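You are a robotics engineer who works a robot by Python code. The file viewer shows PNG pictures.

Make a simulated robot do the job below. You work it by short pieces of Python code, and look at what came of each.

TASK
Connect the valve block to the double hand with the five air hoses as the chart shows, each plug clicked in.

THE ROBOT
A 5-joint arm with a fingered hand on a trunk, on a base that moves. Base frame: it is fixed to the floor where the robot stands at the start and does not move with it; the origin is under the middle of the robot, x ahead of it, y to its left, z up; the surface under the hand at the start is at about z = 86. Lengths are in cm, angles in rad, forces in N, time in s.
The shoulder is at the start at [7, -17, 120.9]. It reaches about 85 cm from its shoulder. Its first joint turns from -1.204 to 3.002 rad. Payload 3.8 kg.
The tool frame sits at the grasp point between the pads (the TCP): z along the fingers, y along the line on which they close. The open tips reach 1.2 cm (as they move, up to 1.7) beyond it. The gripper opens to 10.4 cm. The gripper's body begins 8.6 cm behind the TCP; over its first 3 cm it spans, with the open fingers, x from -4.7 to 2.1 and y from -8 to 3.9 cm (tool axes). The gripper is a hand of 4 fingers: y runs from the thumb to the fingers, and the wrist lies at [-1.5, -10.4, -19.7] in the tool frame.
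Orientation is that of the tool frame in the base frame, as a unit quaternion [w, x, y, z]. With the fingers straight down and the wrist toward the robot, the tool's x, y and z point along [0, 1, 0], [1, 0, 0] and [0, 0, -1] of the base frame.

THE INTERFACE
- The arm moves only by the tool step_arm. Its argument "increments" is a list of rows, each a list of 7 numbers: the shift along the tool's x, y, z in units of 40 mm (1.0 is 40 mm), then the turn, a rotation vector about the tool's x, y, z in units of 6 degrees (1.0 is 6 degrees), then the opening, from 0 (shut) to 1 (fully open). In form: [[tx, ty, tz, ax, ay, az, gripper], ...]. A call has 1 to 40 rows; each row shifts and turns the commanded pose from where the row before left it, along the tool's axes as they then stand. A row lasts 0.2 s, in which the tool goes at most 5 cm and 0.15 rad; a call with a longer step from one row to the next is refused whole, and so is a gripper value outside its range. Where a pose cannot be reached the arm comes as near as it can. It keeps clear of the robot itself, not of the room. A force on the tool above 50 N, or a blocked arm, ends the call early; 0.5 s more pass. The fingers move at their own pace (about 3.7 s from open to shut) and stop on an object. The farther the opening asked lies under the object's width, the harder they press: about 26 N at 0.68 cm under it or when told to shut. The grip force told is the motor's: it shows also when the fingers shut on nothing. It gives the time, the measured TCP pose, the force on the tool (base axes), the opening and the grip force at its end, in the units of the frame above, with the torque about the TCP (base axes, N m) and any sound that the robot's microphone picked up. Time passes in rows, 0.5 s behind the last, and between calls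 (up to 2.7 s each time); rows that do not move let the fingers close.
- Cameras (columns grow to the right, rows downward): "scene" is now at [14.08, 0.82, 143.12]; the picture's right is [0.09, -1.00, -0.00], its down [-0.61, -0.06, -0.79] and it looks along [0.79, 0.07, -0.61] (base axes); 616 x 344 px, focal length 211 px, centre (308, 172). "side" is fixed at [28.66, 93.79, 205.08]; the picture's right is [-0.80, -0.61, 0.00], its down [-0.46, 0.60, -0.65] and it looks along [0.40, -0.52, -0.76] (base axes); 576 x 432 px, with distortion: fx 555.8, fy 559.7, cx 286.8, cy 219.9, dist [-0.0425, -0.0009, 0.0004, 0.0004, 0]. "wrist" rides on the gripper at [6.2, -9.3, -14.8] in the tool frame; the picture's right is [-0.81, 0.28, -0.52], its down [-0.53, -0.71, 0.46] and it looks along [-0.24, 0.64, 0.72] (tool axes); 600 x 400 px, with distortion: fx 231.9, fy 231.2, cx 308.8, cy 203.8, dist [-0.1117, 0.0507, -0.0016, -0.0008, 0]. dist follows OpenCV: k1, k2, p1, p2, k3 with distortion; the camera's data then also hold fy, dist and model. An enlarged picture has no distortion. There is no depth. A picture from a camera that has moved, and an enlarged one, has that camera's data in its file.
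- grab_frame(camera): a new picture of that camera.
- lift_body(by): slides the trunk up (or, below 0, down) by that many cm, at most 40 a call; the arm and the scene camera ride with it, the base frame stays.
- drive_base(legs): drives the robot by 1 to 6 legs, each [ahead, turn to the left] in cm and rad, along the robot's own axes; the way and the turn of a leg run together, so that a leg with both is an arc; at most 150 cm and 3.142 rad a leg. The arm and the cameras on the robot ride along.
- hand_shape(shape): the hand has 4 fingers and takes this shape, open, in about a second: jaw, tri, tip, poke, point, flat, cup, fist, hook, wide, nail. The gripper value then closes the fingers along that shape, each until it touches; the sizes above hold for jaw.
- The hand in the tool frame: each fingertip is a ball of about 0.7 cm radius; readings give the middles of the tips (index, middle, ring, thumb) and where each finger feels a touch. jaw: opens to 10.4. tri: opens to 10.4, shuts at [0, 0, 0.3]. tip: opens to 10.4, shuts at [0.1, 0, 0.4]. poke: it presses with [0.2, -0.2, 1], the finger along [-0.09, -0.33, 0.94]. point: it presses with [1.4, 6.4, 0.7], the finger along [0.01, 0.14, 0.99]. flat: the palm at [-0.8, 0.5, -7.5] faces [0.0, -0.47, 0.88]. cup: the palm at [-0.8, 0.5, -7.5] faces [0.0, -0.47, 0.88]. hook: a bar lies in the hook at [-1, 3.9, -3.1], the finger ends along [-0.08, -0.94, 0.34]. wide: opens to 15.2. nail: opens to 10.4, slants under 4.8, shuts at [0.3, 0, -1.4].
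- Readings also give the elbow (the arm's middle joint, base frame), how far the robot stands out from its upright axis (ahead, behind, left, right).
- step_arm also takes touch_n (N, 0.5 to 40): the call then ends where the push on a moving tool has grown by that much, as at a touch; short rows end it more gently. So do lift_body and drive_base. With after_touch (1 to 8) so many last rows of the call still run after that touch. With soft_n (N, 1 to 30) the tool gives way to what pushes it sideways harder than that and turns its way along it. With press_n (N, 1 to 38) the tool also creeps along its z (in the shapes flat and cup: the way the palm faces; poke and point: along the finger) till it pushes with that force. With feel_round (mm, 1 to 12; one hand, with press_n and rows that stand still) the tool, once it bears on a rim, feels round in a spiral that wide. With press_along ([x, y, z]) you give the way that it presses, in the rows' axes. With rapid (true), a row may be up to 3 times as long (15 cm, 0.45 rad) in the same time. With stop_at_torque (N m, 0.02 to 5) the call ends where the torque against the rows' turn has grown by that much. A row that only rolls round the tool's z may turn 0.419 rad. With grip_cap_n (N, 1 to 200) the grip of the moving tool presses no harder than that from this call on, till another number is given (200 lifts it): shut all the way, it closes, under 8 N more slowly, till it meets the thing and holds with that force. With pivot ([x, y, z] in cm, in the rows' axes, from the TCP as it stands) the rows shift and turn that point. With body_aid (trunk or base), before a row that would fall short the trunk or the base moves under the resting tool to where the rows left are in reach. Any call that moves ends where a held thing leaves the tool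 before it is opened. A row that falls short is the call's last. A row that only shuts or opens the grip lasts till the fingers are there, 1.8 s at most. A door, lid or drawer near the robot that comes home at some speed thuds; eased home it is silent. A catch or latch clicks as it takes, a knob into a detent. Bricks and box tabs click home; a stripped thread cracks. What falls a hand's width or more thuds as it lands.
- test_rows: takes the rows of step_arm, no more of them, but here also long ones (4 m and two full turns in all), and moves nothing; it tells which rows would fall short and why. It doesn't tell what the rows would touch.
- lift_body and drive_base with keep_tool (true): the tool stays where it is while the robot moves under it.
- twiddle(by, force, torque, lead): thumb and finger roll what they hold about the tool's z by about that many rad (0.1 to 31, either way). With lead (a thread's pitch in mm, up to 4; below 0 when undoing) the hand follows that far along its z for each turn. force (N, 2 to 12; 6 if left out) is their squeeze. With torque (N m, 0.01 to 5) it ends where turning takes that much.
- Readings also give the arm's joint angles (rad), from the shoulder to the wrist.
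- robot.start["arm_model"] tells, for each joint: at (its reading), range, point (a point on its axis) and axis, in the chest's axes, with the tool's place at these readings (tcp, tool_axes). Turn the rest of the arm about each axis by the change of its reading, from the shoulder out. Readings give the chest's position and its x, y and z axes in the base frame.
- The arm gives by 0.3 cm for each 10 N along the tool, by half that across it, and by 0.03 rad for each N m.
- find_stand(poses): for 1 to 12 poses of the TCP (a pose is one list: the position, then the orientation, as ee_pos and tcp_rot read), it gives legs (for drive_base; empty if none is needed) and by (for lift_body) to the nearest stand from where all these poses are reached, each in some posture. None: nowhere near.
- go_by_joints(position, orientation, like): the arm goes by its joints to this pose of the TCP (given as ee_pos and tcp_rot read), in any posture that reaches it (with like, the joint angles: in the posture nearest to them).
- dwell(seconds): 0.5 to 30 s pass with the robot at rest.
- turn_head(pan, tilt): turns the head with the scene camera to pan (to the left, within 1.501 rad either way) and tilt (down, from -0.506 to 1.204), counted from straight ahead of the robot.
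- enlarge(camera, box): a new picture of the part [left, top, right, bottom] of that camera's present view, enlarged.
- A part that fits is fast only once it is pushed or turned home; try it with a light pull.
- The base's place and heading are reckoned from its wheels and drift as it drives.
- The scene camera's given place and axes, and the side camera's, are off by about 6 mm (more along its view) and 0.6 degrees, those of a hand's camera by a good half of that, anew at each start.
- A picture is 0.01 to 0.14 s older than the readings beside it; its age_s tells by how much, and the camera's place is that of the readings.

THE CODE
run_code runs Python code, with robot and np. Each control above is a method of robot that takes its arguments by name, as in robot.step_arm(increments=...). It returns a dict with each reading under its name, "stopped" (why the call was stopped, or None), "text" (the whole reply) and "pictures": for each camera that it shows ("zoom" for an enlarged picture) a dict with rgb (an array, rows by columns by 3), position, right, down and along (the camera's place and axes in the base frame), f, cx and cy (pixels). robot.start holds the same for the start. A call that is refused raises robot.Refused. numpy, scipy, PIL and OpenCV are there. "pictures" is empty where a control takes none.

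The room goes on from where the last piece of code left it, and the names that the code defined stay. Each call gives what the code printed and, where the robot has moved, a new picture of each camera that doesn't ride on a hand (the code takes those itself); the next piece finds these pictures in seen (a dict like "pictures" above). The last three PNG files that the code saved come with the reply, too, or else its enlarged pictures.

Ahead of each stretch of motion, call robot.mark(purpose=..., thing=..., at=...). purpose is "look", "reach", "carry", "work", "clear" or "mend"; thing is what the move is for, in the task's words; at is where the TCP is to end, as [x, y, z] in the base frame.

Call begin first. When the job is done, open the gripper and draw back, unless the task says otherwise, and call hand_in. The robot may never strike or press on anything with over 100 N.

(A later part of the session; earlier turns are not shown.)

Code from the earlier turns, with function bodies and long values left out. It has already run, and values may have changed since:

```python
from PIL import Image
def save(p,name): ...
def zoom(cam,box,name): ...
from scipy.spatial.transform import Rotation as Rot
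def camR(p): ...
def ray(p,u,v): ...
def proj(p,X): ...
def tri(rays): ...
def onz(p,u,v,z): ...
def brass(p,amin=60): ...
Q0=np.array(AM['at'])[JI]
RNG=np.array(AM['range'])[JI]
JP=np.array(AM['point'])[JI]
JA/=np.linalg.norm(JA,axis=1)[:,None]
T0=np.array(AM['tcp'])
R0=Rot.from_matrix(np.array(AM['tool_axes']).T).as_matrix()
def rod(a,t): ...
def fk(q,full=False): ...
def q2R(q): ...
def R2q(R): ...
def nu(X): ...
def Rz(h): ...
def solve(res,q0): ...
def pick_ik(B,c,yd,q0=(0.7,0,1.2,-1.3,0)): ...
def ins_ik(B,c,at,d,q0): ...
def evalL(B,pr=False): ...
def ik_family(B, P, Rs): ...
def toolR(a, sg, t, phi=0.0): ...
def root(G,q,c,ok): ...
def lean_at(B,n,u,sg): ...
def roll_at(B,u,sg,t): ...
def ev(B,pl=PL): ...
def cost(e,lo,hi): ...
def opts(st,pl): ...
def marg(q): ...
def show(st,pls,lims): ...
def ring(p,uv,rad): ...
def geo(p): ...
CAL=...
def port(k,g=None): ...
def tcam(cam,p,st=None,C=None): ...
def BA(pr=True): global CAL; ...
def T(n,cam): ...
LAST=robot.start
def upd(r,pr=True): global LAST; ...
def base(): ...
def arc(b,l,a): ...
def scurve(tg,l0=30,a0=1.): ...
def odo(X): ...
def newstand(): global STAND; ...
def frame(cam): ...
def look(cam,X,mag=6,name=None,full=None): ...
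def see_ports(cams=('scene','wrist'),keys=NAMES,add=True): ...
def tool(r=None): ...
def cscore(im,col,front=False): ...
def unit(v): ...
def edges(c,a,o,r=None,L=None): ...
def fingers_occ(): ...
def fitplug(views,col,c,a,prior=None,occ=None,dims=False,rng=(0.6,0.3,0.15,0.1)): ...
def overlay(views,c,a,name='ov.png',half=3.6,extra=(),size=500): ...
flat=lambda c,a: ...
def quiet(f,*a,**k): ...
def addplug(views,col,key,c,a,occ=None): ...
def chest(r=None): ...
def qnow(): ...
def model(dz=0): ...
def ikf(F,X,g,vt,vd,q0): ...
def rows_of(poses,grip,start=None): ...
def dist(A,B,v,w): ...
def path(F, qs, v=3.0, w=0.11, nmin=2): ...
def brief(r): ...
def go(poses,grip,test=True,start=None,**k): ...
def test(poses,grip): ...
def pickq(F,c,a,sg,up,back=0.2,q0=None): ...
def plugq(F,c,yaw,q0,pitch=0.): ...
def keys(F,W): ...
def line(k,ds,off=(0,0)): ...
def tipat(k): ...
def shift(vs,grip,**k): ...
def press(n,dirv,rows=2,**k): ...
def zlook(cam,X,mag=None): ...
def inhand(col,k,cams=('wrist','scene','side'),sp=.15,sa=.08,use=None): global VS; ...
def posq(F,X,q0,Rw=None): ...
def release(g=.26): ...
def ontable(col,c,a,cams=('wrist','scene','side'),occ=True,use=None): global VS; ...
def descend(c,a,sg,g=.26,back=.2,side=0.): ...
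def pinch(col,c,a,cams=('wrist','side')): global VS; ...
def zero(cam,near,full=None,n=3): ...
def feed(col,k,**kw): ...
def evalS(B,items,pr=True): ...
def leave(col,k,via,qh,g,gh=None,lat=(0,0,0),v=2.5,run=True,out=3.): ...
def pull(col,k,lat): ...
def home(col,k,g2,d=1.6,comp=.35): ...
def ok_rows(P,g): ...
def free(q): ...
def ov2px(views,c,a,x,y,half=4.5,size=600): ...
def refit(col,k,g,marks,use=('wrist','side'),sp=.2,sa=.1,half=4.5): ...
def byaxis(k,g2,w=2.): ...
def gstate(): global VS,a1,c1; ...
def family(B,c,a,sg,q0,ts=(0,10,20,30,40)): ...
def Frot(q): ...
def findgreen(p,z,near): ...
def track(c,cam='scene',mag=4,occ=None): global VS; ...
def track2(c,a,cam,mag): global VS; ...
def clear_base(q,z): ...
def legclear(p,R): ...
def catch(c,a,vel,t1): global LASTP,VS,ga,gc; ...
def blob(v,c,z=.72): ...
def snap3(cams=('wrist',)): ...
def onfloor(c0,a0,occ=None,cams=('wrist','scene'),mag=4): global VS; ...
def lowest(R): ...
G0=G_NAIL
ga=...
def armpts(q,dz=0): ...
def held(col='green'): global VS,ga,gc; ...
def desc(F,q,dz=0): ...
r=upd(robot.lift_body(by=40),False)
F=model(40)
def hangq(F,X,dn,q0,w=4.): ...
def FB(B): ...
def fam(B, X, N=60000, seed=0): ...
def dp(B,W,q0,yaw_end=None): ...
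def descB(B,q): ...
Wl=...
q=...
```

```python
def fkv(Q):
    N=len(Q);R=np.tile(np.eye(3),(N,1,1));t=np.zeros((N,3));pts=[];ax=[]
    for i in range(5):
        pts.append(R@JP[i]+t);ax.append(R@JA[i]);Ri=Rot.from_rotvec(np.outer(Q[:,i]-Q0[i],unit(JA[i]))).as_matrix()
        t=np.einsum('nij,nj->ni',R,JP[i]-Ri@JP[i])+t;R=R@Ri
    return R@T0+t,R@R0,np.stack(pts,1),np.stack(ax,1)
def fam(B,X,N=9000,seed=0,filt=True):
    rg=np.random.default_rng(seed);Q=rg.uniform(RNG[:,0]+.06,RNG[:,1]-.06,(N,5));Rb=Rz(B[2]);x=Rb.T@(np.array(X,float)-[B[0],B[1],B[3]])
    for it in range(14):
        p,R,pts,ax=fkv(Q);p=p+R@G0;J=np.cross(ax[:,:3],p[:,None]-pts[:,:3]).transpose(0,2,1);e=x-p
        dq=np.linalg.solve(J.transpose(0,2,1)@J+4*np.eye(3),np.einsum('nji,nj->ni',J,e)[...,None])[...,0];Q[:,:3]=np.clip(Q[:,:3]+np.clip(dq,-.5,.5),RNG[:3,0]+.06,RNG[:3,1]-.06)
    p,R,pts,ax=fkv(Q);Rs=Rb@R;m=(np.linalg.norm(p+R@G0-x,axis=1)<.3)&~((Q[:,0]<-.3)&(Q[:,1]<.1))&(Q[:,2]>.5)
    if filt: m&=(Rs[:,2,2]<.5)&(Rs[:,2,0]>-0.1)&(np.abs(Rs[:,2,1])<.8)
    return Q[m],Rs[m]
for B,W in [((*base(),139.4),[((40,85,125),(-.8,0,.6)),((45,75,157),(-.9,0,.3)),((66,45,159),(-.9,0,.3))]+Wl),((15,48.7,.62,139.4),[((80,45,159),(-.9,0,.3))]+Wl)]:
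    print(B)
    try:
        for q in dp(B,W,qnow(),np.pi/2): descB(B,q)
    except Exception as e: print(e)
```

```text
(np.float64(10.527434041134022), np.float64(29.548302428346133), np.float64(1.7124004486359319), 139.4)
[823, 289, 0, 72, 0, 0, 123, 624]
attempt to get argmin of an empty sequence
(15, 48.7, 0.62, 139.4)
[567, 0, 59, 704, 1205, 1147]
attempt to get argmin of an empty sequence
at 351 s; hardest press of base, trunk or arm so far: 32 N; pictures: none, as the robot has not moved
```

```python
b=base()
for l,an_ in ((20,-1.1),(22,-1.1),(22,-1.2),(24,-1.25),(26,-1.35)):
    B=arc(b,l,an_);print(l,an_,B.round(2))
    for z in (133,139.4,146):
        print(' z',z);evalS((*B,z),[('gre',(77,58,86.7),(0,1,0),1,'4'),('whi',(64.98,56.67,86.7),(-.08,.997,0),1,'5')])
for B in [(*arc(b,22,-1.1),131),(*arc(b,22,-1.2),135),(*arc(b,22,-1.2),139.4),(*arc(b,24,-1.25),139.4)]:
    print(np.round(B,2))
    try:
        for q in dp(B,[((80,45,159),(-.9,0,.3))]+Wl,qnow(),np.pi/2): descB(B,q)
    except Exception as e: print(e)
```

```text
20 -1.1 [18.08 46.99  0.61]
 z 133
   gre [ 0.14  0.22  1.73 -1.22  0.74] 0.0 lean 14 | [ 0.62  0.12  1.24 -1.7   2.27] 0.0 roll 38
   whi [-0.2   0.15  2.09 -1.19  0.72] 0.0 lean 18 | [ 0.52  0.18  1.39 -1.72  2.3 ] 0.0 roll 37
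 z 139.4
   gre [ 0.11  0.2   1.53 -0.97  0.75] 0.0 lean 16 | [ 0.57  0.11  1.09 -1.47  2.31] 0.0 roll 40
   whi [-0.22  0.13  1.88 -0.95  0.72] 0.0 lean 19 | [ 0.47  0.17  1.24 -1.5   2.33] 0.0 roll 38
 z 146
   gre [ 0.13  0.18  1.26 -0.71  0.75] 0.0 lean 18 | [ 0.58  0.1   0.84 -1.18  2.33] 0.0 roll 42
   whi [-0.2   0.11  1.62 -0.7   0.71] 0.0 lean 20 | [ 0.47  0.15  1.01 -1.23  2.35] 0.0 roll 40
22 -1.1 [18.83 48.74  0.61]
 z 133
   gre [ 0.1   0.24  1.78 -1.24  0.74] 0.0 lean 12 | [ 0.6   0.13  1.29 -1.76  2.24] 0.0 roll 36
   whi [-0.24  0.18  2.13 -1.2   0.74] 0.0 lean 17 | [ 0.5   0.2   1.43 -1.78  2.27] 0.0 roll 34
 z 139.4
   gre [ 0.07  0.22  1.58 -1.    0.76] 0.0 lean 14 | [ 0.54  0.12  1.15 -1.53  2.28] 0.0 roll 38
   whi [-0.27  0.16  1.92 -0.95  0.74] 0.0 lean 18 | [ 0.44  0.19  1.29 -1.55  2.31] 0.0 roll 36
 z 146
   gre [ 0.09  0.2   1.32 -0.73  0.76] 0.0 lean 16 | [ 0.54  0.11  0.92 -1.25  2.31] 0.0 roll 40
   whi [-0.24  0.13  1.66 -0.71  0.73] 0.0 lean 19 | [ 0.43  0.17  1.07 -1.29  2.33] 0.0 roll 38
22 -1.2 [19.69 48.11  0.51]
 z 133
   gre [ 0.13  0.11  1.75 -1.19  0.64] 0.0 lean 17 | [ 0.56  0.02  1.34 -1.64  2.26] 0.0 roll 44
   whi [-0.2   0.03  2.1  -1.18  0.56] 0.0 lean 19 | [ 0.49  0.09  1.45 -1.69  2.26] 0.0 roll 42
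 z 139.4
   gre [ 0.11  0.1   1.55 -0.96  0.64] 0.0 lean 18 | [ 0.52  0.02  1.17 -1.42  2.28] 0.0 roll 45
   whi [-0.22  0.02  1.89 -0.95  0.56] 0.0 lean 19 | [ 0.45  0.08  1.29 -1.47  2.27] 0.0 roll 42
 z 146
   gre [ 0.13  0.09  1.27 -0.7   0.64] 0.0 lean 18 | [ 0.54  0.02  0.91 -1.16  2.29] 0.0 roll 46
   whi [-0.2   0.02  1.63 -0.72  0.56] 0.0 lean 19 | [ 0.46  0.07  1.04 -1.23  2.28] 0.0 roll 43
24 -1.25 [20.97 49.44  0.46]
 z 133
   gre [ 0.11  0.07  1.78 -1.19  0.58] 0.0 lean 17 | [ 0.51 -0.02  1.41 -1.65  2.24] 0.0 roll 46
   whi [-0.23 -0.02  2.12 -1.18  0.48] 0.0 lean 19 | [ 0.46  0.05  1.5  -1.7   2.23] 0.0 roll 43
 z 139.4
   gre [ 0.08  0.06  1.58 -0.96  0.58] 0.0 lean 18 | [ 0.48 -0.02  1.24 -1.43  2.24] 0.0 roll 46
   whi [-0.25 -0.02  1.91 -0.95  0.48] 0.0 lean 19 | [ 0.42  0.05  1.33 -1.49  2.23] 0.0 roll 43
 z 146
   gre [ 0.11  0.06  1.31 -0.71  0.58] 0.0 lean 18 | [ 0.49 -0.01  0.97 -1.18  2.25] 0.0 roll 47
   whi [-0.22 -0.02  1.66 -0.72  0.48] 0.0 lean 18 | [ 0.43  0.04  1.08 -1.25  2.23] 0.0 roll 43
26 -1.35 [22.77 50.27  0.36]
 z 133
   gre [ 0.09 -0.04  1.79 -1.17  0.46] 0.0 lean 19 | [ 0.45 -0.12  1.47 -1.59  2.2 ] 0.0 roll 52
   whi [-0.25 -0.15  2.13 -1.17  0.31] 0.0 lean 19 | [ 0.42 -0.05  1.54 -1.66  2.18] 0.0 roll 48
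 z 139.4
   gre [ 0.07 -0.04  1.59 -0.95  0.46] 0.0 lean 19 | [ 0.43 -0.11  1.28 -1.39  2.19] 0.0 roll 51
   whi [-0.26 -0.13  1.92 -0.95  0.31] 0.0 lean 18 | [ 0.4  -0.04  1.36 -1.47  2.16] 0.0 roll 47
 z 146
   gre [ 0.1  -0.03  1.32 -0.71  0.46] 0.0 lean 19 | [ 0.45 -0.1   1.01 -1.15  2.19] 0.0 roll 50
   whi [-0.24 -0.11  1.66 -0.73  0.32] 0.0 lean 18 | [ 0.41 -0.04  1.1  -1.24  2.15] 0.0 roll 46
[ 18.83  48.74   0.61 131.  ]
[558, 17, 20, 370, 1164, 1312]
cost 23.169875774895818
[ 1.27  0.67  2.2  -1.74  1.69] [ 80.  45. 159.] yaw 119 pitch 75 down [-0.97 -0.18 -0.14] elbow [ 68.  37. 126.]
[ 1.21  1.48  1.99 -1.93  0.78] [ 75.  12. 157.] yaw 37 pitch 14 down [-0.4  -0.75  0.53] elbow [ 57.  14. 133.]
[0.1  1.68 0.78 1.89 2.68] [ 77.  25. 138.] yaw 177 pitch 45 down [-0.82 -0.42  0.38] elbow [ 56.  13. 135.]
[-0.36  1.62  1.41  1.16  2.45] [ 77.  42. 118.] yaw 159 pitch 52 down [-0.89 -0.17  0.42] elbow [ 57.  13. 132.]
[-0.29  0.72  1.97 -0.28  1.8 ] [ 77.  54. 100.] yaw 107 pitch 50 down [-0.87 -0.23  0.43] elbow [ 44.  18. 106.]
[ 0.09  0.22  1.8  -1.18  0.86] [77. 60. 88.] yaw 91 pitch 10 down [-0.34 -0.02  0.94] elbow [43. 36. 98.]
[ 19.69  48.11   0.51 135.  ]
[659, 43, 101, 383, 1191, 1417]
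cost 14.861967820338917
[ 0.65  1.08  2.   -0.21  2.74] [ 80.  45. 159.] yaw -159 pitch 50 down [-0.74 -0.46 -0.5 ] elbow [ 59.  16. 124.]
[0.45 1.78 0.62 1.66 2.77] [ 75.  12. 157.] yaw 162 pitch 33 down [-0.67 -0.7   0.26] elbow [ 50.   8. 143.]
[-0.06  1.71  1.    1.69  2.73] [ 77.  25. 138.] yaw 163 pitch 54 down [-0.9  -0.23  0.36] elbow [ 53.   9. 140.]
[-0.3   1.31  1.65  0.75  2.51] [ 77.  42. 118.] yaw 150 pitch 66 down [-0.97 -0.18  0.16] elbow [ 50.   8. 126.]
[-0.17  0.33  1.97 -0.54  1.47] [ 77.  54. 100.] yaw 87 pitch 49 down [-0.87 -0.14  0.48] elbow [ 37.  26. 103.]
[ 0.13  0.07  1.64 -1.03  0.66] [77. 60. 88.] yaw 95 pitch 11 down [-0.35 -0.01  0.94] elbow [ 42.  38. 102.]
[ 19.69  48.11   0.51 139.4 ]
[657, 30, 114, 801, 1268, 1326]
cost 13.561573760209564
[0.48 1.3  1.9  0.13 2.93] [ 80.  45. 159.] yaw -162 pitch 56 down [-0.83 -0.45 -0.31] elbow [ 56.  12. 133.]
[0.36 1.75 0.57 1.79 2.75] [ 75.  12. 157.] yaw 163 pitch 36 down [-0.71 -0.63  0.32] elbow [ 51.   8. 146.]
[-0.25  1.77  0.98  1.71  2.59] [ 77.  25. 138.] yaw 156 pitch 51 down [-0.88 -0.14  0.45] elbow [ 54.  10. 145.]
[-0.41  1.39  1.71  0.58  2.27] [ 77.  42. 118.] yaw 139 pitch 50 down [-0.88 -0.24  0.42] elbow [ 51.   8. 133.]
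[-0.16  0.28  1.87 -0.53  1.35] [ 77.  54. 100.] yaw 86 pitch 43 down [-0.81 -0.14  0.57] elbow [ 37.  27. 107.]
[ 0.13  0.07  1.49 -0.88  0.65] [77. 60. 88.] yaw 95 pitch 11 down [-0.35 -0.01  0.94] elbow [ 41.  38. 106.]
[ 20.97  49.44   0.46 139.4 ]
[720, 53, 134, 626, 1312, 1392]
cost 13.356870410381816
[ 0.49  1.27  2.01 -0.04  2.88] [ 80.  45. 159.] yaw -168 pitch 56 down [-0.83 -0.45 -0.33] elbow [ 56.  12. 132.]
[0.25 1.82 0.58 1.79 2.75] [ 75.  12. 157.] yaw 155 pitch 37 down [-0.73 -0.54  0.4 ] elbow [ 50.   8. 148.]
[-0.17  1.69  1.06  1.65  2.77] [ 77.  25. 138.] yaw 153 pitch 61 down [-0.95 -0.1   0.29] elbow [ 53.   9. 143.]
[-0.41  1.37  1.77  0.51  2.33] [ 77.  42. 118.] yaw 133 pitch 54 down [-0.91 -0.19  0.37] elbow [ 50.   8. 132.]
[-0.18  0.22  1.89 -0.53  1.35] [ 77.  54. 100.] yaw 81 pitch 46 down [-0.84 -0.11  0.54] elbow [ 36.  29. 106.]
[ 0.11  0.03  1.52 -0.9   0.56] [77. 60. 88.] yaw 96 pitch 9 down [-0.33 -0.01  0.94] elbow [ 41.  40. 106.]
at 351 s; hardest press of base, trunk or arm so far: 32 N; pictures: none, as the robot has not moved
```

```python
for B in [(17.5,47.5,.3,139.4),(17.5,47.5,.15,139.4),(17.5,47.5,.15,146),(17.5,47.5,0.,139.4)]:
    print(np.round(B,2));H1=Rz(B[2])@[46,-26,0]+[B[0],B[1],158]
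    try:
        for q in dp(B,[(H1-[0,0,28],(-.9,0,.3)),(H1,(-.9,0,.3)),((77,12,155),(-.9,0,.3))]+Wl[1:],qnow(),np.pi/2): descB(B,q)
    except Exception as e: print(e)
```

```text
[ 17.5  47.5   0.3 139.4]
[200, 219, 316, 568, 946, 1524, 1220]
cost 10.082217936468464
[-0.19  1.31  1.88  0.66  2.76] [ 69.  36. 130.] yaw 163 pitch 76 down [-0.99 -0.12 -0.03] elbow [ 40.   2. 130.]
[0.46 1.37 1.97 0.36 2.9 ] [ 69.  36. 158.] yaw -177 pitch 50 down [-0.81 -0.57 -0.13] elbow [ 44.   3. 135.]
[ 0.62  1.29  2.2  -1.66  2.48] [ 77.  12. 155.] yaw 58 pitch 80 down [-0.99 -0.07 -0.08] elbow [ 46.   4. 134.]
[ 0.55  0.8   2.4  -1.93  1.95] [ 77.  25. 138.] yaw 29 pitch 55 down [-0.91 -0.07  0.41] elbow [ 51.  14. 121.]
[ 0.29  0.26  2.25 -1.61  1.3 ] [ 77.  42. 118.] yaw 57 pitch 34 down [-0.69 -0.01  0.72] elbow [ 43.  29. 109.]
[ 0.23 -0.05  1.74 -1.2   0.78] [ 77.  54. 100.] yaw 78 pitch 22 down [-0.52  0.06  0.85] elbow [ 39.  38. 107.]
[ 0.32 -0.13  1.22 -0.82  0.33] [77. 60. 88.] yaw 100 pitch 9 down [-0.33 -0.01  0.94] elbow [ 41.  42. 108.]
[ 17.5   47.5    0.15 139.4 ]
[200, 219, 687, 1177, 1110, 1532, 1061]
cost 9.787525604066289
[-0.19  1.31  1.88  0.66  2.76] [ 67.  29. 130.] yaw 154 pitch 76 down [-0.99 -0.12 -0.03] elbow [ 33.  -0. 130.]
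[0.46 1.37 1.97 0.36 2.9 ] [ 67.  29. 158.] yaw 174 pitch 50 down [-0.81 -0.57 -0.13] elbow [ 38.  -0. 135.]
[ 0.61  1.11  2.15 -1.2   2.46] [ 77.  12. 155.] yaw 114 pitch 77 down [-0.97 -0.14 -0.21] elbow [ 42.   3. 129.]
[ 0.55  0.56  2.36 -1.64  1.83] [ 77.  25. 138.] yaw 40 pitch 62 down [-0.96 -0.05  0.29] elbow [ 47.  17. 116.]
[ 0.34  0.02  2.16 -1.52  1.09] [ 77.  42. 118.] yaw 59 pitch 37 down [-0.73  0.02  0.68] elbow [ 41.  33. 108.]
[ 0.28 -0.22  1.63 -1.14  0.54] [ 77.  54. 100.] yaw 82 pitch 22 down [-0.53  0.04  0.85] elbow [ 38.  41. 108.]
[ 0.37 -0.26  1.08 -0.73  0.23] [77. 60. 88.] yaw 98 pitch 12 down [-0.38 -0.02  0.92] elbow [ 40.  43. 110.]
[ 17.5   47.5    0.15 146.  ]
[267, 229, 672, 1166, 1258, 1439, 452]
cost 9.107405887466847
[-0.3   1.16  1.9   0.53  2.58] [ 67.  29. 130.] yaw 144 pitch 76 down [-0.99 -0.11 -0.03] elbow [ 31.   1. 132.]
[0.3  1.45 1.92 0.57 2.91] [ 67.  29. 158.] yaw 168 pitch 56 down [-0.89 -0.46  0.01] elbow [ 36.  -1. 143.]
[ 0.44  1.17  2.21 -1.29  2.49] [ 77.  12. 155.] yaw 73 pitch 76 down [-0.99 -0.14 -0.05] elbow [ 40.   2. 135.]
[ 0.34  0.61  2.34 -1.45  1.89] [ 77.  25. 138.] yaw 43 pitch 59 down [-0.94 -0.07  0.34] elbow [ 42.  14. 121.]
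[ 0.22  0.01  2.06 -1.31  1.1 ] [ 77.  42. 118.] yaw 58 pitch 37 down [-0.73  0.03  0.68] elbow [ 37.  33. 113.]
[ 0.24 -0.2   1.45 -0.9   0.56] [ 77.  54. 100.] yaw 80 pitch 22 down [-0.53  0.03  0.84] elbow [ 37.  40. 114.]
[ 0.47 -0.23  0.67 -0.41  0.32] [77. 60. 88.] yaw 95 pitch 14 down [-0.4  -0.01  0.92] elbow [ 43.  42. 118.]
[ 17.5  47.5   0.  139.4]
[200, 219, 864, 673, 1097, 111, 1]
cost 23.509062649156355
[-0.19  1.31  1.88  0.66  2.76] [ 64.  22. 130.] yaw 146 pitch 76 down [-0.99 -0.12 -0.03] elbow [ 26.  -2. 130.]
[0.46 1.37 1.97 0.36 2.9 ] [ 64.  22. 158.] yaw 166 pitch 50 down [-0.81 -0.57 -0.13] elbow [ 30.  -3. 135.]
[ 0.71  0.73  2.04 -0.86  2.25] [ 77.  12. 155.] yaw 151 pitch 72 down [-0.92 -0.16 -0.36] elbow [ 43.   8. 122.]
[ 0.61  0.26  2.28 -1.51  1.58] [ 77.  25. 138.] yaw 45 pitch 64 down [-0.96 -0.05  0.26] elbow [ 46.  22. 114.]
[ 0.42 -0.2   2.04 -1.55  0.9 ] [ 77.  42. 118.] yaw 58 pitch 37 down [-0.72  0.09  0.68] elbow [ 41.  37. 110.]
[ 0.42 -0.34  1.42 -1.28  0.45] [ 77.  54. 100.] yaw 81 pitch 22 down [-0.5   0.21  0.84] elbow [ 40.  42. 111.]
[ 0.7  -0.34  0.56 -0.94  0.71] [77. 60. 88.] yaw 71 pitch 18 down [-0.41  0.48  0.78] elbow [ 47.  42. 117.]
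at 351 s; hardest press of base, trunk or arm so far: 32 N; pictures: none, as the robot has not moved
```

```python
F=model(40);qH=np.array([.8,1.33,2.33,-1.8,2.42]);qM=np.array([.32,.72,2.3,-1.65,2.05]);desc(F,qM,40);desc(F,qH,40)
b=base();legs=[[10,-.1],[11.5,-1.3]]
for l,an_ in legs:
    for w in (.25,.5,.75,1): B=arc(b,l*w,an_*w);p_,R_=FB((*B,139.4))(qH);print(B.round(2),(p_+R_@G0).round())
    b=B
F=model();P=path(F,[qM,qH],v=3.,w=.09);assert ok_rows(P,0.)
print(len(P),max((x[0]+x[1]@G0)[0] for x in P))
r=upd(robot.lift_body(by=40),False);brief(r);held();snap3()
```

```text
[ 0.32  0.72  2.3  -1.65  2.05] plug [ 39.6  88.1 128.5] yaw 109 pitch 54 down in tool [-0.89  0.03  0.45] elb/wr [[47.0, 52.0, 116.0], [34.0, 69.0, 135.0]] maxn 49.0
[ 0.8   1.33  2.33 -1.8   2.42] plug [ 53.4  76.  161.8] yaw -175 pitch 81 down in tool [-0.97 -0.07 -0.22] elb/wr [[58.0, 51.0, 136.0], [40.0, 61.0, 155.0]] maxn 60.9
[10.21 32.03  1.69] [ 54.  77. 161.]
[ 9.95 34.51  1.66] [ 55.  79. 161.]
[ 9.75 37.01  1.64] [ 56.  80. 161.]
[ 9.61 39.5   1.61] [ 57.  82. 161.]
[ 9.96 42.34  1.29] [ 68.  67. 161.]
[11.19 44.93  0.96] [ 74.  50. 161.]
[13.19 46.98  0.64] [ 74.  32. 161.]
[15.73 48.29  0.31] [ 69.  14. 161.]
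every row is in reach
26 53.478644325710356
t 358.5 pinch [35.894 90.828 98.188] F [-0.804 -0.503  0.   ] gap 0.75 grip 5.2 stopped None
   fingertips: [[0.28, 0.92, -1.24], [-0.85, -0.28, -5.65], [-2.47, -0.48, -6.36], [0.3, -1.41, -1.4]] | touch: [[0.11, 0.56, -0.92], -, -, [0.37, -0.84, -1.19]] | joint angles: [0.171, 0.361, 0.0, 1.674, 0.0, -1.243, 1.953] | hardest press of base, trunk or arm so far: 32 N
held [ 0.511 -0.212 -1.132] [ 0.999  0.015 -0.04 ] lean -2 ahead 0.21 out 0.20
at 359 s; hardest press of base, trunk or arm so far: 32 N; pictures: scene, side, ov.png, wrist.png
```

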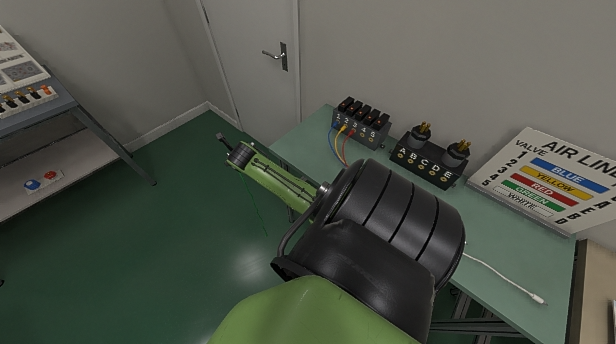

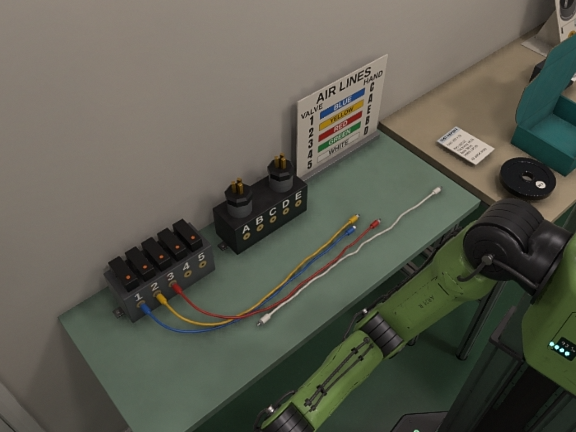

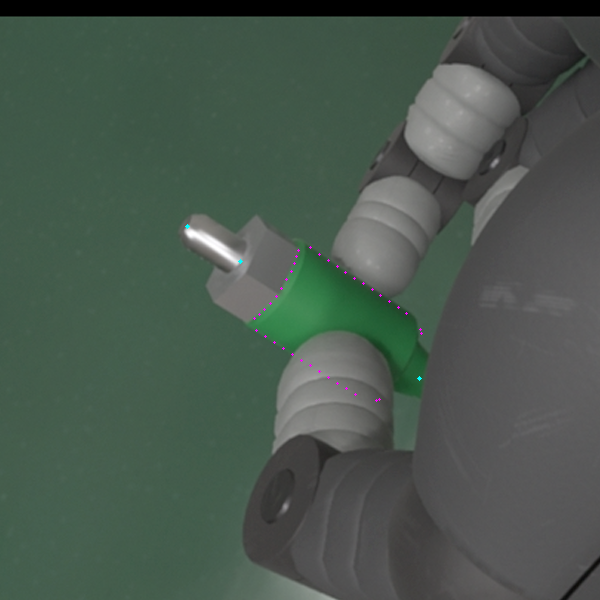

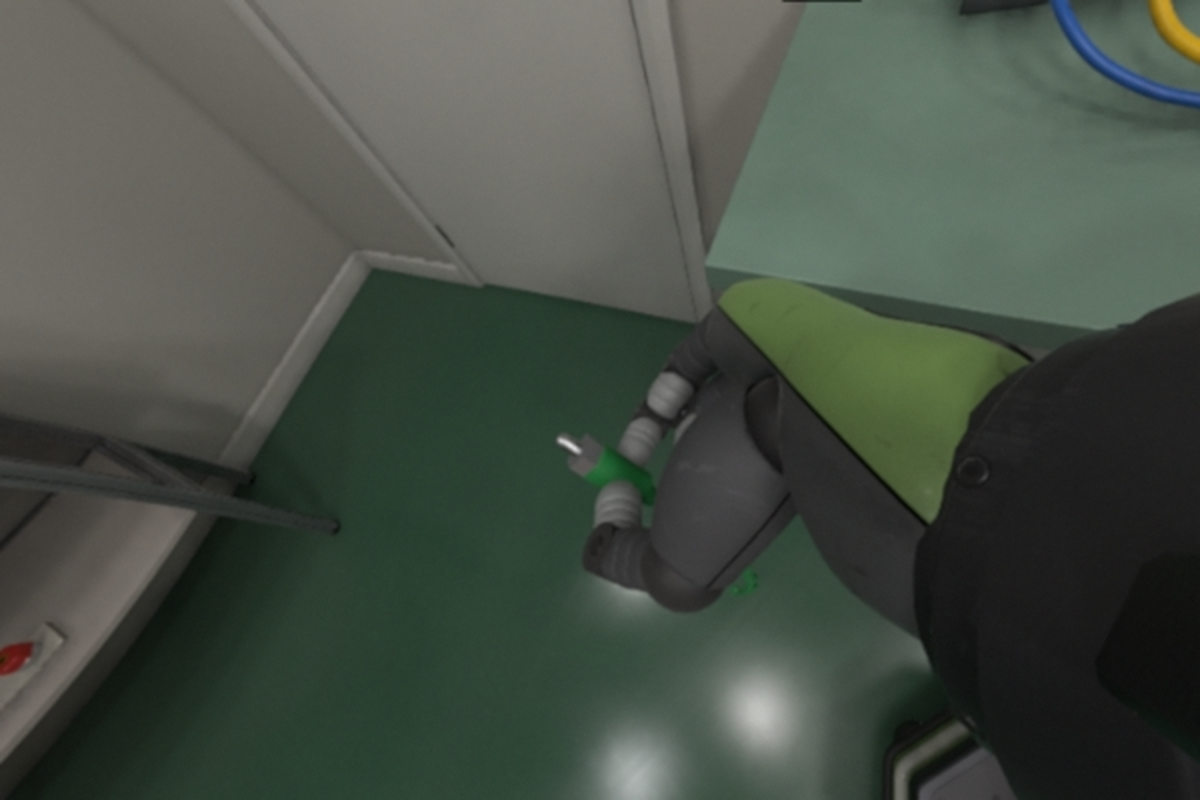

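```python
F=model();qM=np.array([.22,.75,2.25,-1.35,2.15]);desc(F,qM);P=path(F,[qM,qH],v=3.3,w=.11);assert ok_rows(P,0.)
robot.mark(purpose='mend',thing='green air hose, lift it from the floor back onto the table',at=odo(P[-1][0]))
r=go(P,0.);held();snap3()
```

```text
[ 0.22  0.75  2.25 -1.35  2.15] plug [ 38.1  90.  127.7] yaw 103 pitch 73 down in tool [-0.95  0.02  0.32] elb/wr [[48.0, 50.0, 116.0], [35.0, 69.0, 132.0]] maxn 48.8
every row is in reach
t 367.5 pinch [ 53.77   76.11  161.368] F [-0.798  0.321 -1.4  ] gap 0.74 grip 4.7 stopped None
   fingertips: [[0.28, 0.92, -1.24], [-0.84, -0.23, -5.81], [-2.44, -0.35, -6.55], [0.3, -1.41, -1.4]] | touch: [[0.11, 0.5, -0.96], -, -, [0.21, -0.86, -1.23]] | joint angles: [0.799, 1.33, 0.0, 2.321, 0.0, -1.789, 2.417] | joints allow a turn about the tool's z of: [0.349, 0.0] | hardest press of base, trunk or arm so far: 32 N
   rows 24 err [ 0.244  0.184 -0.07 ] [-0.003 -0.001  0.003]
held [ 0.692 -0.215 -1.088] [ 0.995 -0.001  0.104] lean 6 ahead 0.42 out 0.19
at 368 s; hardest press of base, trunk or arm so far: 32 N; pictures: scene, side, ov.png, wrist.png
```

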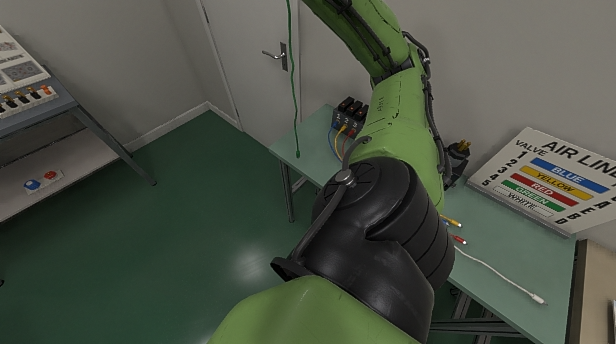

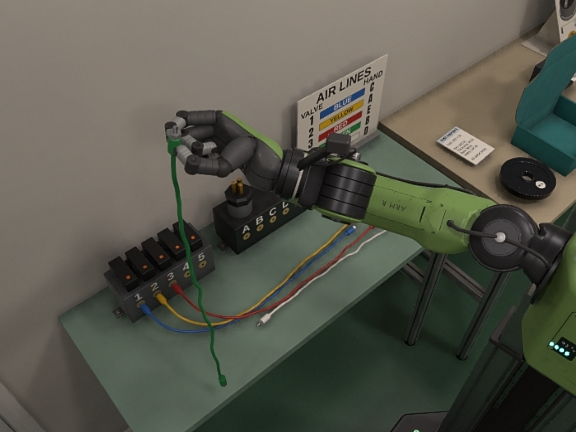

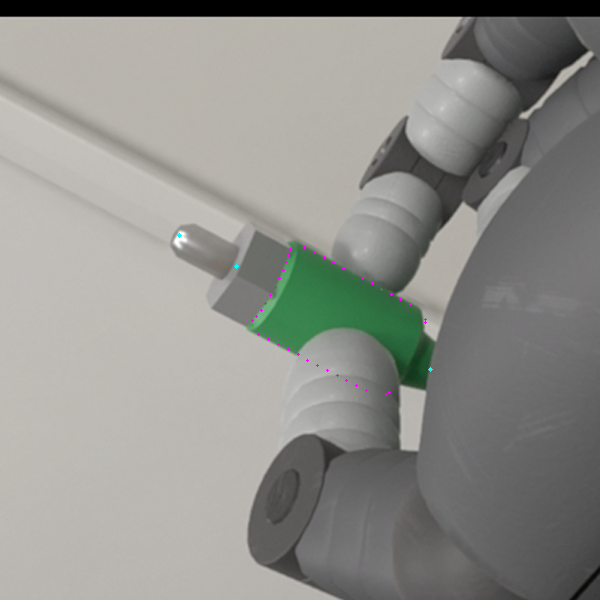

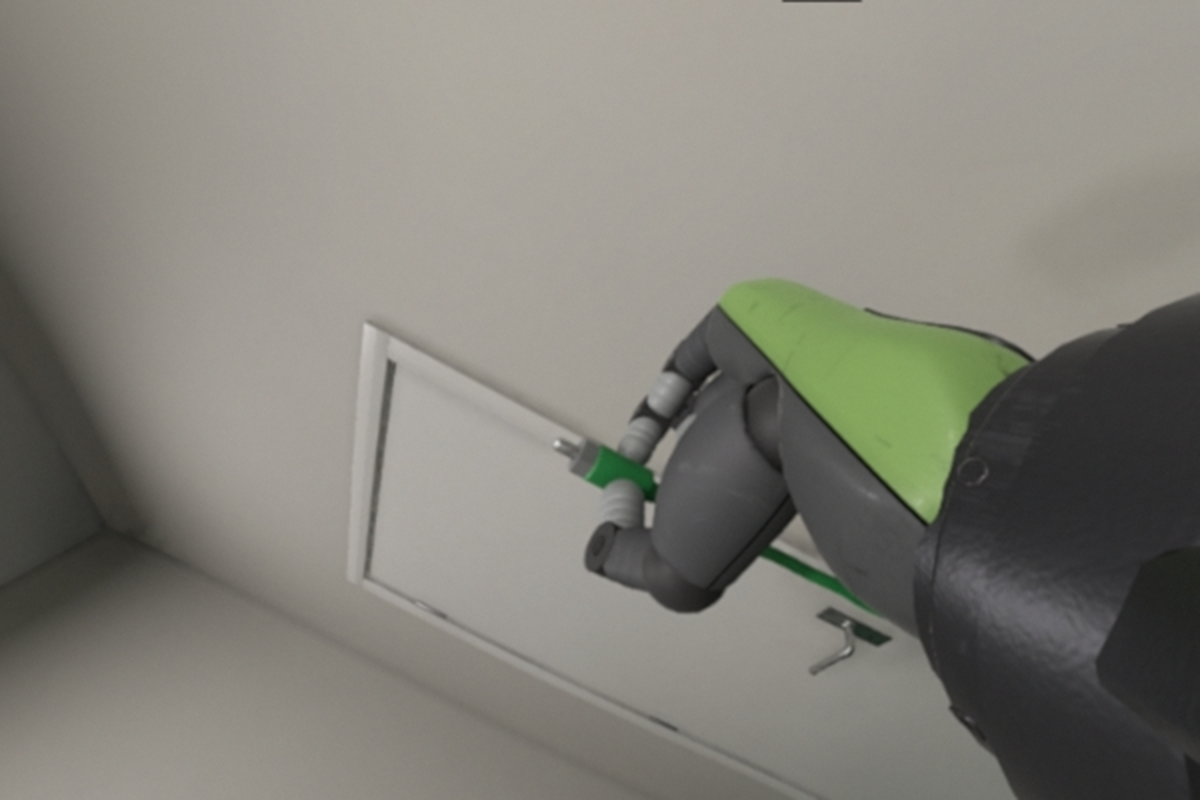

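```python
lo=tri([ray(tcam('side',seen['side']),223,384),ray(tcam('scene',seen['scene']),299,156)]);print(lo)
assert lo[0][2]>90
robot.mark(purpose='mend',thing='green air hose, carry it back over the table',at=odo([69,14,161]))
r=upd(robot.drive_base(legs=legs,touch_n=15),False);brief(r);print(base());held();snap3()
```

```text
(array([54.678, 75.978, 95.027]), [0.23240326994595056, 0.23240326994598937])
t 381.8 pinch [ 68.1    11.793 161.477] F [ 0.047 -0.194  0.9  ] gap 0.74 grip 5.2 stopped None
   fingertips: [[0.28, 1.07, -1.32], [-0.84, -0.23, -5.81], [-2.53, -0.54, -6.47], [0.3, -1.41, -1.4]] | touch: [[0.12, 0.65, -1.12], -, -, [0.33, -0.91, -1.18]] | joint angles: [0.798, 1.333, 0.0, 2.321, 0.0, -1.791, 2.419] | hardest press of base, trunk or arm so far: 32 N
[16.027 48.277  0.276]
held [ 0.473 -0.135 -1.244] [ 0.994 -0.003  0.11 ] lean 6 ahead 0.19 out 0.10
at 382 s; hardest press of base, trunk or arm so far: 32 N; pictures: scene, side, ov.png, wrist.png
```

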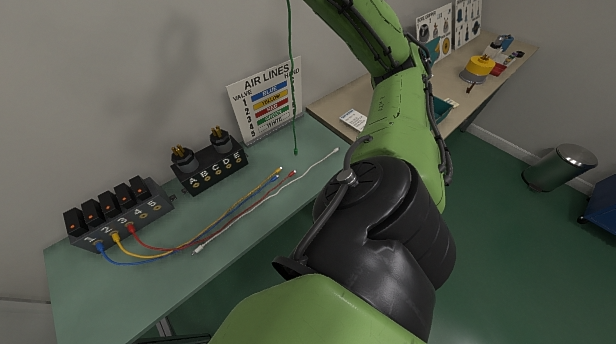

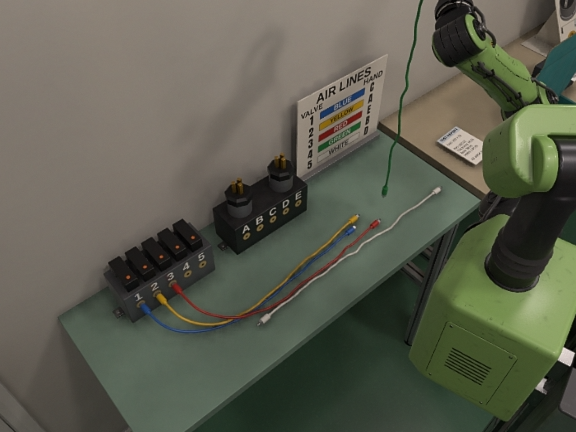

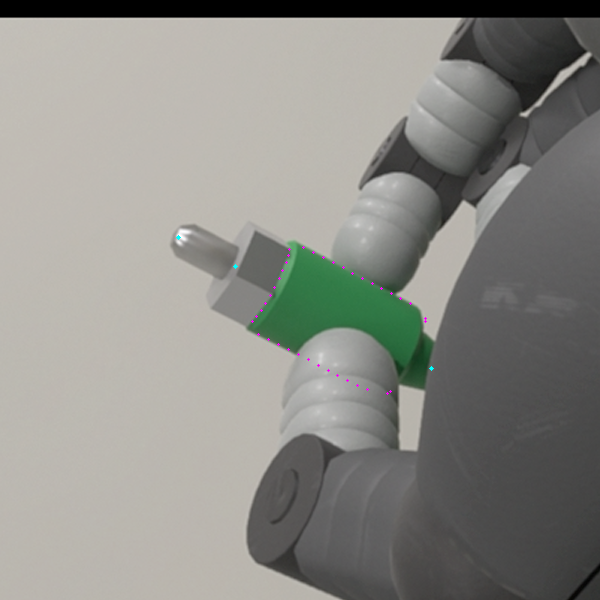

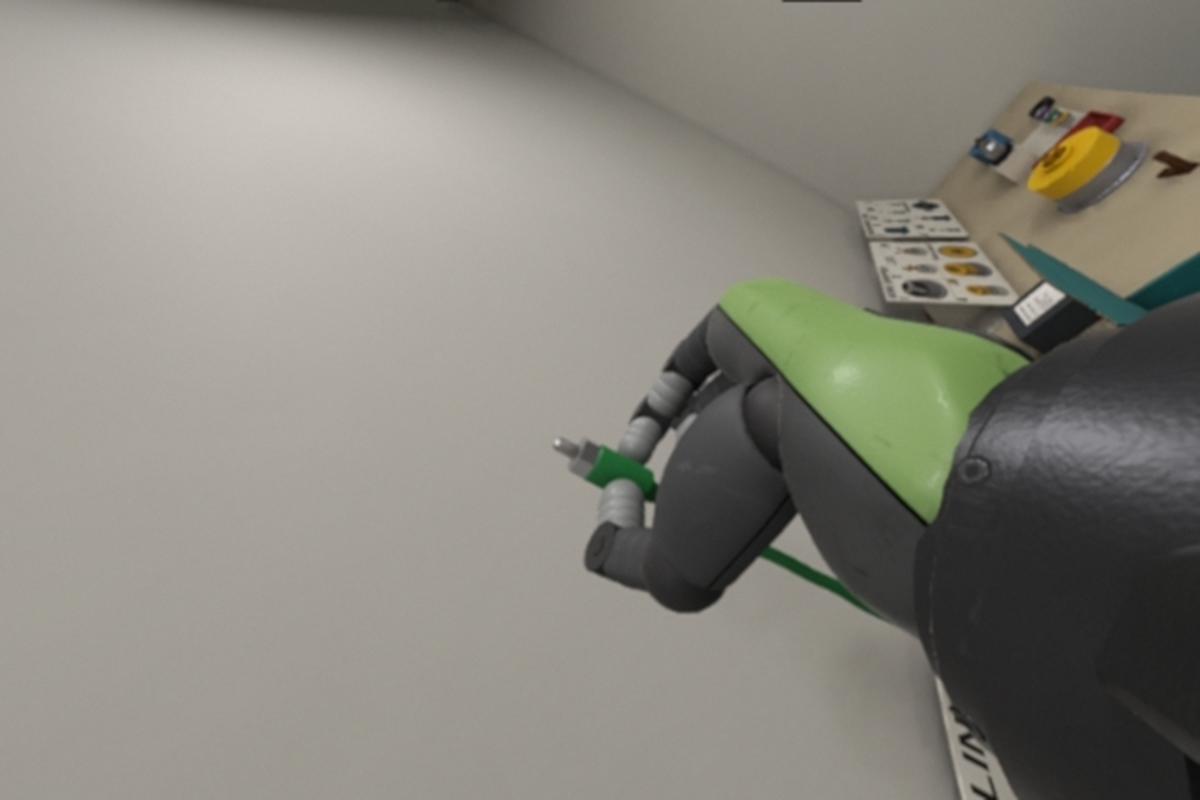

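```python
newstand(); see_ports(('scene',),keys='45ABCDE'); BA(False);print(base(),CAL['st'][-2:])
F=model();aL=np.array([0,1.,0]);cL=np.array([77,61.5,86.69])
qe,e=pickq(F,cL,aL,1,2.0,.2,q0=np.array([.32,-.13,1.22,-.82,.33]));print(qe,e)
Ks=[]
for X,dn,q0 in [((77,0,157),(-1,0,-.1),(.65,1.5,2.0,-1.8,2.55)),((79,4,152),(-1,0,-.05),(.6,1.35,2.1,-1.85,2.5)),((79,18,142),(-.95,0,.25),(.55,.9,2.35,-1.93,2.1)),((78.5,34,128),(-.9,0,.4),(.35,.5,2.3,-1.6,1.6)),((78,48,112),(-.8,0,.6),(.15,.15,2.1,-1.2,1.2)),((77.3,58,98),(-.55,0,.83),(.23,-.1,1.65,-1.1,.7))]:
    q=hangq(F,np.array(X,float),np.array(dn),np.array(q0),2.);desc(F,q);Ks.append(q)
Ks.append(qe);desc(F,qe)
P=path(F,Ks,v=2.6,w=.1);print(len(P));ok_rows(P[:40],0.)
Image.new('RGB',(8,8)).save('x.png')
```

```text
scene [('5', [-0.14, 0.15]), ('A', [-0.11, 0.13]), ('B', [-0.1, 0.12]), ('C', [-0.09, 0.12]), ('D', [-0.09, 0.12]), ('E', [-0.08, 0.11])]
[16.105 48.15   0.276] [array([-0.154, -0.386,  0.237]), array([-0.086, -0.506,  0.237])]
[ 0.361 -0.156  1.155 -0.778  0.419] 9.267196168383162e-14
[ 0.64  1.38  1.87 -1.5   2.54] plug [ 77.2   0.  157.3] yaw 0 pitch 89 down in tool [-1.   0.  -0.1] elb/wr [[42.0, 3.0, 136.0], [62.0, 14.0, 153.0]] maxn 81.4
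[ 0.55  1.32  1.95 -1.52  2.57] plug [ 79.2   4.1 152.3] yaw -10 pitch 86 down in tool [-1.    0.01 -0.04] elb/wr [[43.0, 4.0, 134.0], [62.0, 17.0, 150.0]] maxn 82.6
[ 0.59  0.93  2.21 -1.77  2.16] plug [ 79.3  18.1 142.2] yaw 6 pitch 69 down in tool [-0.97  0.    0.26] elb/wr [[48.0, 11.0, 124.0], [60.0, 27.0, 145.0]] maxn 82.6
[ 0.34  0.53  2.3  -1.51  1.83] plug [ 78.7  34.2 128.2] yaw 34 pitch 59 down in tool [-0.91  0.    0.41] elb/wr [[44.0, 20.0, 113.0], [58.0, 33.0, 134.0]] maxn 84.7
[ 0.2   0.08  2.03 -1.16  1.23] plug [ 78.1  48.3 112.1] yaw 56 pitch 47 down in tool [-0.8 -0.   0.6] elb/wr [[37.0, 34.0, 107.0], [60.0, 41.0, 122.0]] maxn 85.3
[ 0.27 -0.13  1.56 -1.    0.67] plug [77.3 58.4 98. ] yaw 78 pitch 27 down in tool [-0.55  0.    0.83] elb/wr [[38.0, 41.0, 108.0], [65.0, 49.0, 112.0]] maxn 84.4
[ 0.36 -0.16  1.16 -0.78  0.42] plug [76.9 61.6 88.6] yaw 90 pitch 18 down in tool [-0.41 -0.    0.91] elb/wr [[40.0, 43.0, 109.0], [66.0, 52.0, 105.0]] maxn 83.5
46
every row is in reach
at 382 s; hardest press of base, trunk or arm so far: 32 N; pictures: scene, side, x.png
```

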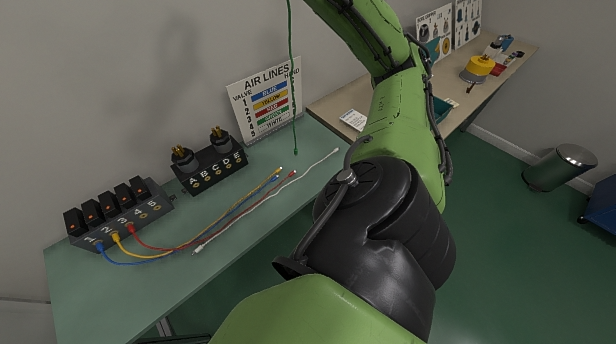

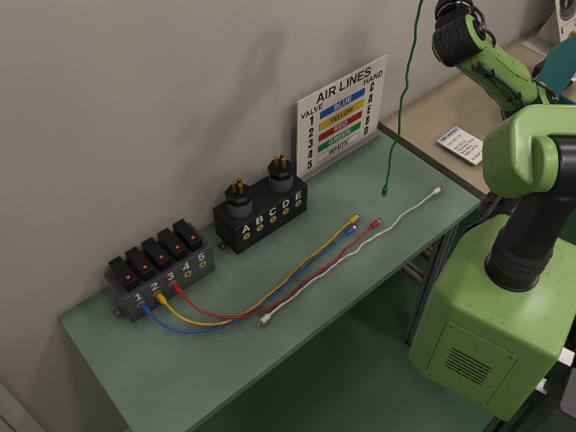

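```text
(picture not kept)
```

```python
P=path(F,Ks[:4],v=2.6,w=.1);assert len(P)<=40 and ok_rows(P,0.)
robot.mark(purpose='mend',thing='green air hose, lay it back on the table',at=odo(cL))
r=go(P,0.);held()
zoom('side',[120,130,480,400],'s1');
```

```text
every row is in reach
t 388.2 pinch [ 78.71  34.04 128.08] F [-0.295 -0.483 -0.8  ] gap 0.74 grip 5.0 stopped None
   fingertips: [[0.28, 1.07, -1.32], [-0.84, -0.23, -5.81], [-2.53, -0.54, -6.47], [0.3, -1.41, -1.4]] | touch: [[0.2, 0.58, -1.08], -, -, [0.18, -0.89, -1.28]] | joint angles: [0.342, 0.534, 0.0, 2.297, 0.0, -1.501, 1.84] | joints allow a turn about the tool's z of: [0.0, -0.175] | hardest press of base, trunk or arm so far: 32 N
   rows 27 err [0.213 0.039 0.083] [ 0.004 -0.001 -0.004]
held [ 0.379 -0.141 -0.955] [ 0.998 -0.002  0.063] lean 4 ahead 0.11 out 0.40
s1 1.59 times; it has an f, cx and cy of its own (435, 576, 3) 881.4 266.7 145.7
at 388 s; hardest press of base, trunk or arm so far: 32 N; pictures: scene, side, ov.png, s1.png
```

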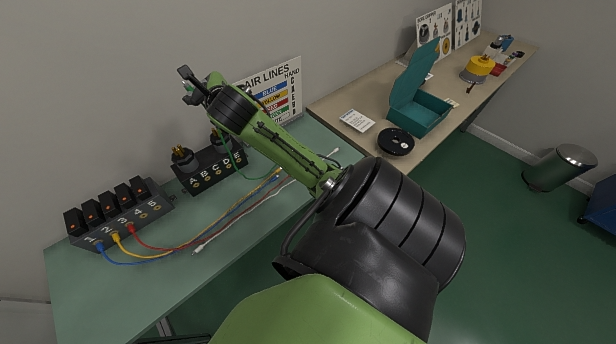

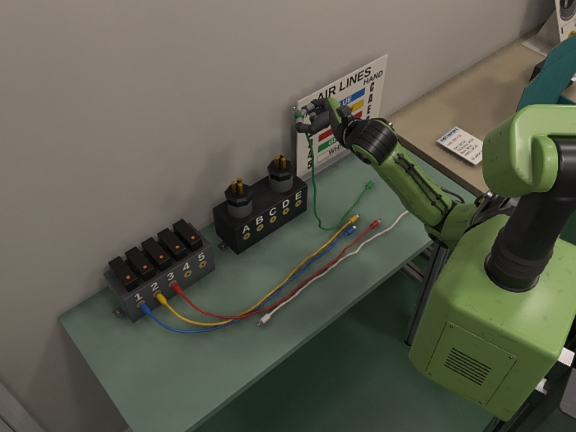

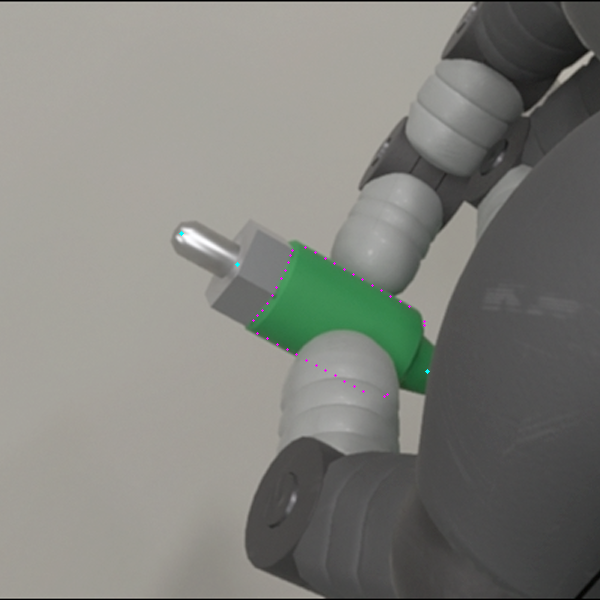

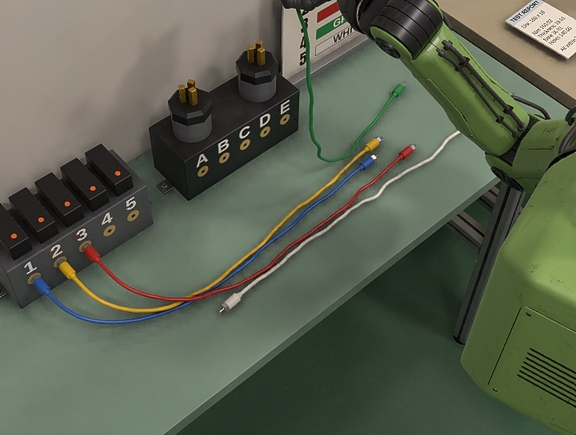

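```python
F=model();k5=hangq(F,np.array([79.5,50,112.]),np.array([-.75,0,.65]),Ks[4],2.);k6=hangq(F,np.array([77.8,59,98.]),np.array([-.5,0,.86]),Ks[5],2.)
qe,e=pickq(F,cL,aL,1,1.8,.2,q0=qe)
P=path(F,[k5,k6,qe],v=2.6,w=.1);assert ok_rows(P,0.)
r=go(P,0.);held()
zoom('side',[120,130,480,400],'s1');
```

```text
every row is in reach
t 393.1 pinch [76.787 61.302 88.26 ] F [ 0.07  -0.292 -1.   ] gap 0.7 grip 4.7 stopped None
   fingertips: [[0.28, 1.07, -1.32], [-0.84, -0.23, -5.81], [-2.53, -0.54, -6.47], [0.3, -1.41, -1.4]] | touch: [[0.18, 0.68, -1.09], -, -, [0.23, -1.0, -1.22]] | joint angles: [0.358, -0.155, 0.0, 1.15, 0.0, -0.777, 0.412] | joints allow a turn about the tool's z of: [0.0, 0.0] | hardest press of base, trunk or arm so far: 32 N
   rows 22 err [-0.217  0.003 -0.23 ] [0.001 0.002 0.004]
held [ 0.679 -0.139 -0.906] [0.995 0.004 0.102] lean 6 ahead 0.43 out 0.41
s1 1.59 times; it has an f, cx and cy of its own (435, 576, 3) 881.4 266.7 145.7
at 393 s; hardest press of base, trunk or arm so far: 32 N; pictures: scene, side, ov.png, s1.png
```

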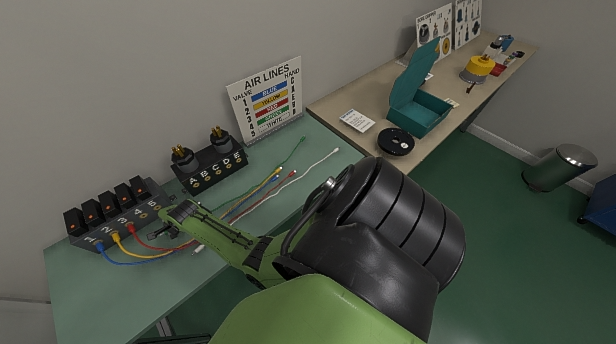

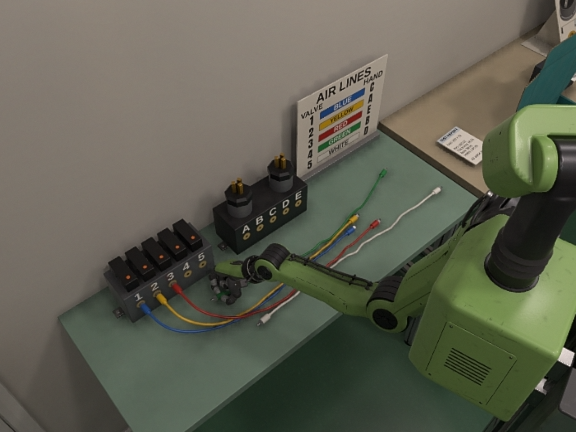

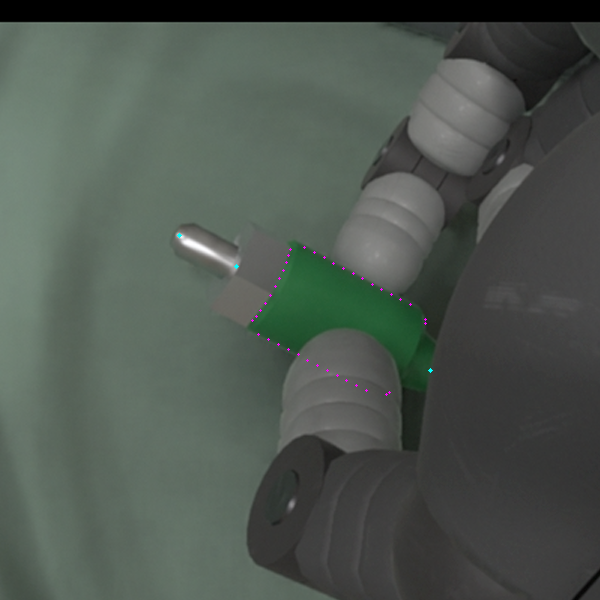

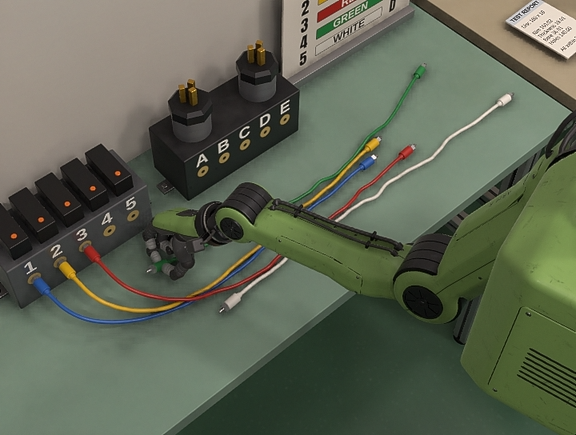

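```python
rr=robot.grab_frame(camera='wrist');print([k for k in rr],rr['text'][:300])
pw=rr['pictures']['wrist'];s0=robot.start;R0_=q2R(s0['tcp_rot'])
if 'wrist' in s0['pictures']:
    w0=s0['pictures']['wrist'];print(R0_.T@(w0['position']-np.array(s0['ee_pos'])),R0_.T@camR(w0))
R0_=q2R(LAST['tcp_rot']);print(R0_.T@(pw['position']-np.array(LAST['ee_pos'])),R0_.T@camR(pw))
r=shift([[0,0,-h] for h in (.4,.75,1.0,1.2,1.35,1.5,1.6,1.7,1.8,1.9)],0.,touch_n=4.5);held()
```

```text
['stopped', 'text', 'taken', 'pictures'] taken
[  6.476  -9.285 -14.81 ] [[-0.812 -0.531 -0.243]
 [ 0.275 -0.715  0.644]
 [-0.516  0.455  0.726]]
[  6.353  -9.337 -14.686] [[-0.811 -0.531 -0.244]
 [ 0.273 -0.714  0.645]
 [-0.517  0.457  0.724]]
t 395.2 pinch [76.603 61.344 87.081] F [-0.218  0.05   2.   ] gap 0.69 grip 9.8 stopped stopped in row 8: the force on the tool changed by as much as was asked; the commanded pose now lies on the row's line, as far along as the tool got
   fingertips: [[0.32, 1.02, -1.38], [-0.99, -0.2, -5.94], [-2.51, -0.32, -6.58], [0.42, -1.39, -1.55]] | touch: [[0.34, 0.48, -0.98], -, -, [0.42, -0.91, -1.14]] | joint angles: [0.367, -0.154, 0.0, 1.098, 0.0, -0.733, 0.415] | joints allow a turn about the tool's z of: [0.0, 0.0] | hardest press of base, trunk or arm so far: 32 N | stopped in row 8: the force on the tool changed by as much as was asked; the commanded pose now lies on the row's line, as far along as the tool got
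   rows 10 err [-0.184  0.038  0.72 ] [-0.003 -0.    -0.001]
held [ 0.789 -0.122 -1.141] [ 0.969 -0.023  0.248] lean 14 ahead 0.48 out 0.21
at 395 s; hardest press of base, trunk or arm so far: 32 N; pictures: scene, side, ov.png
```

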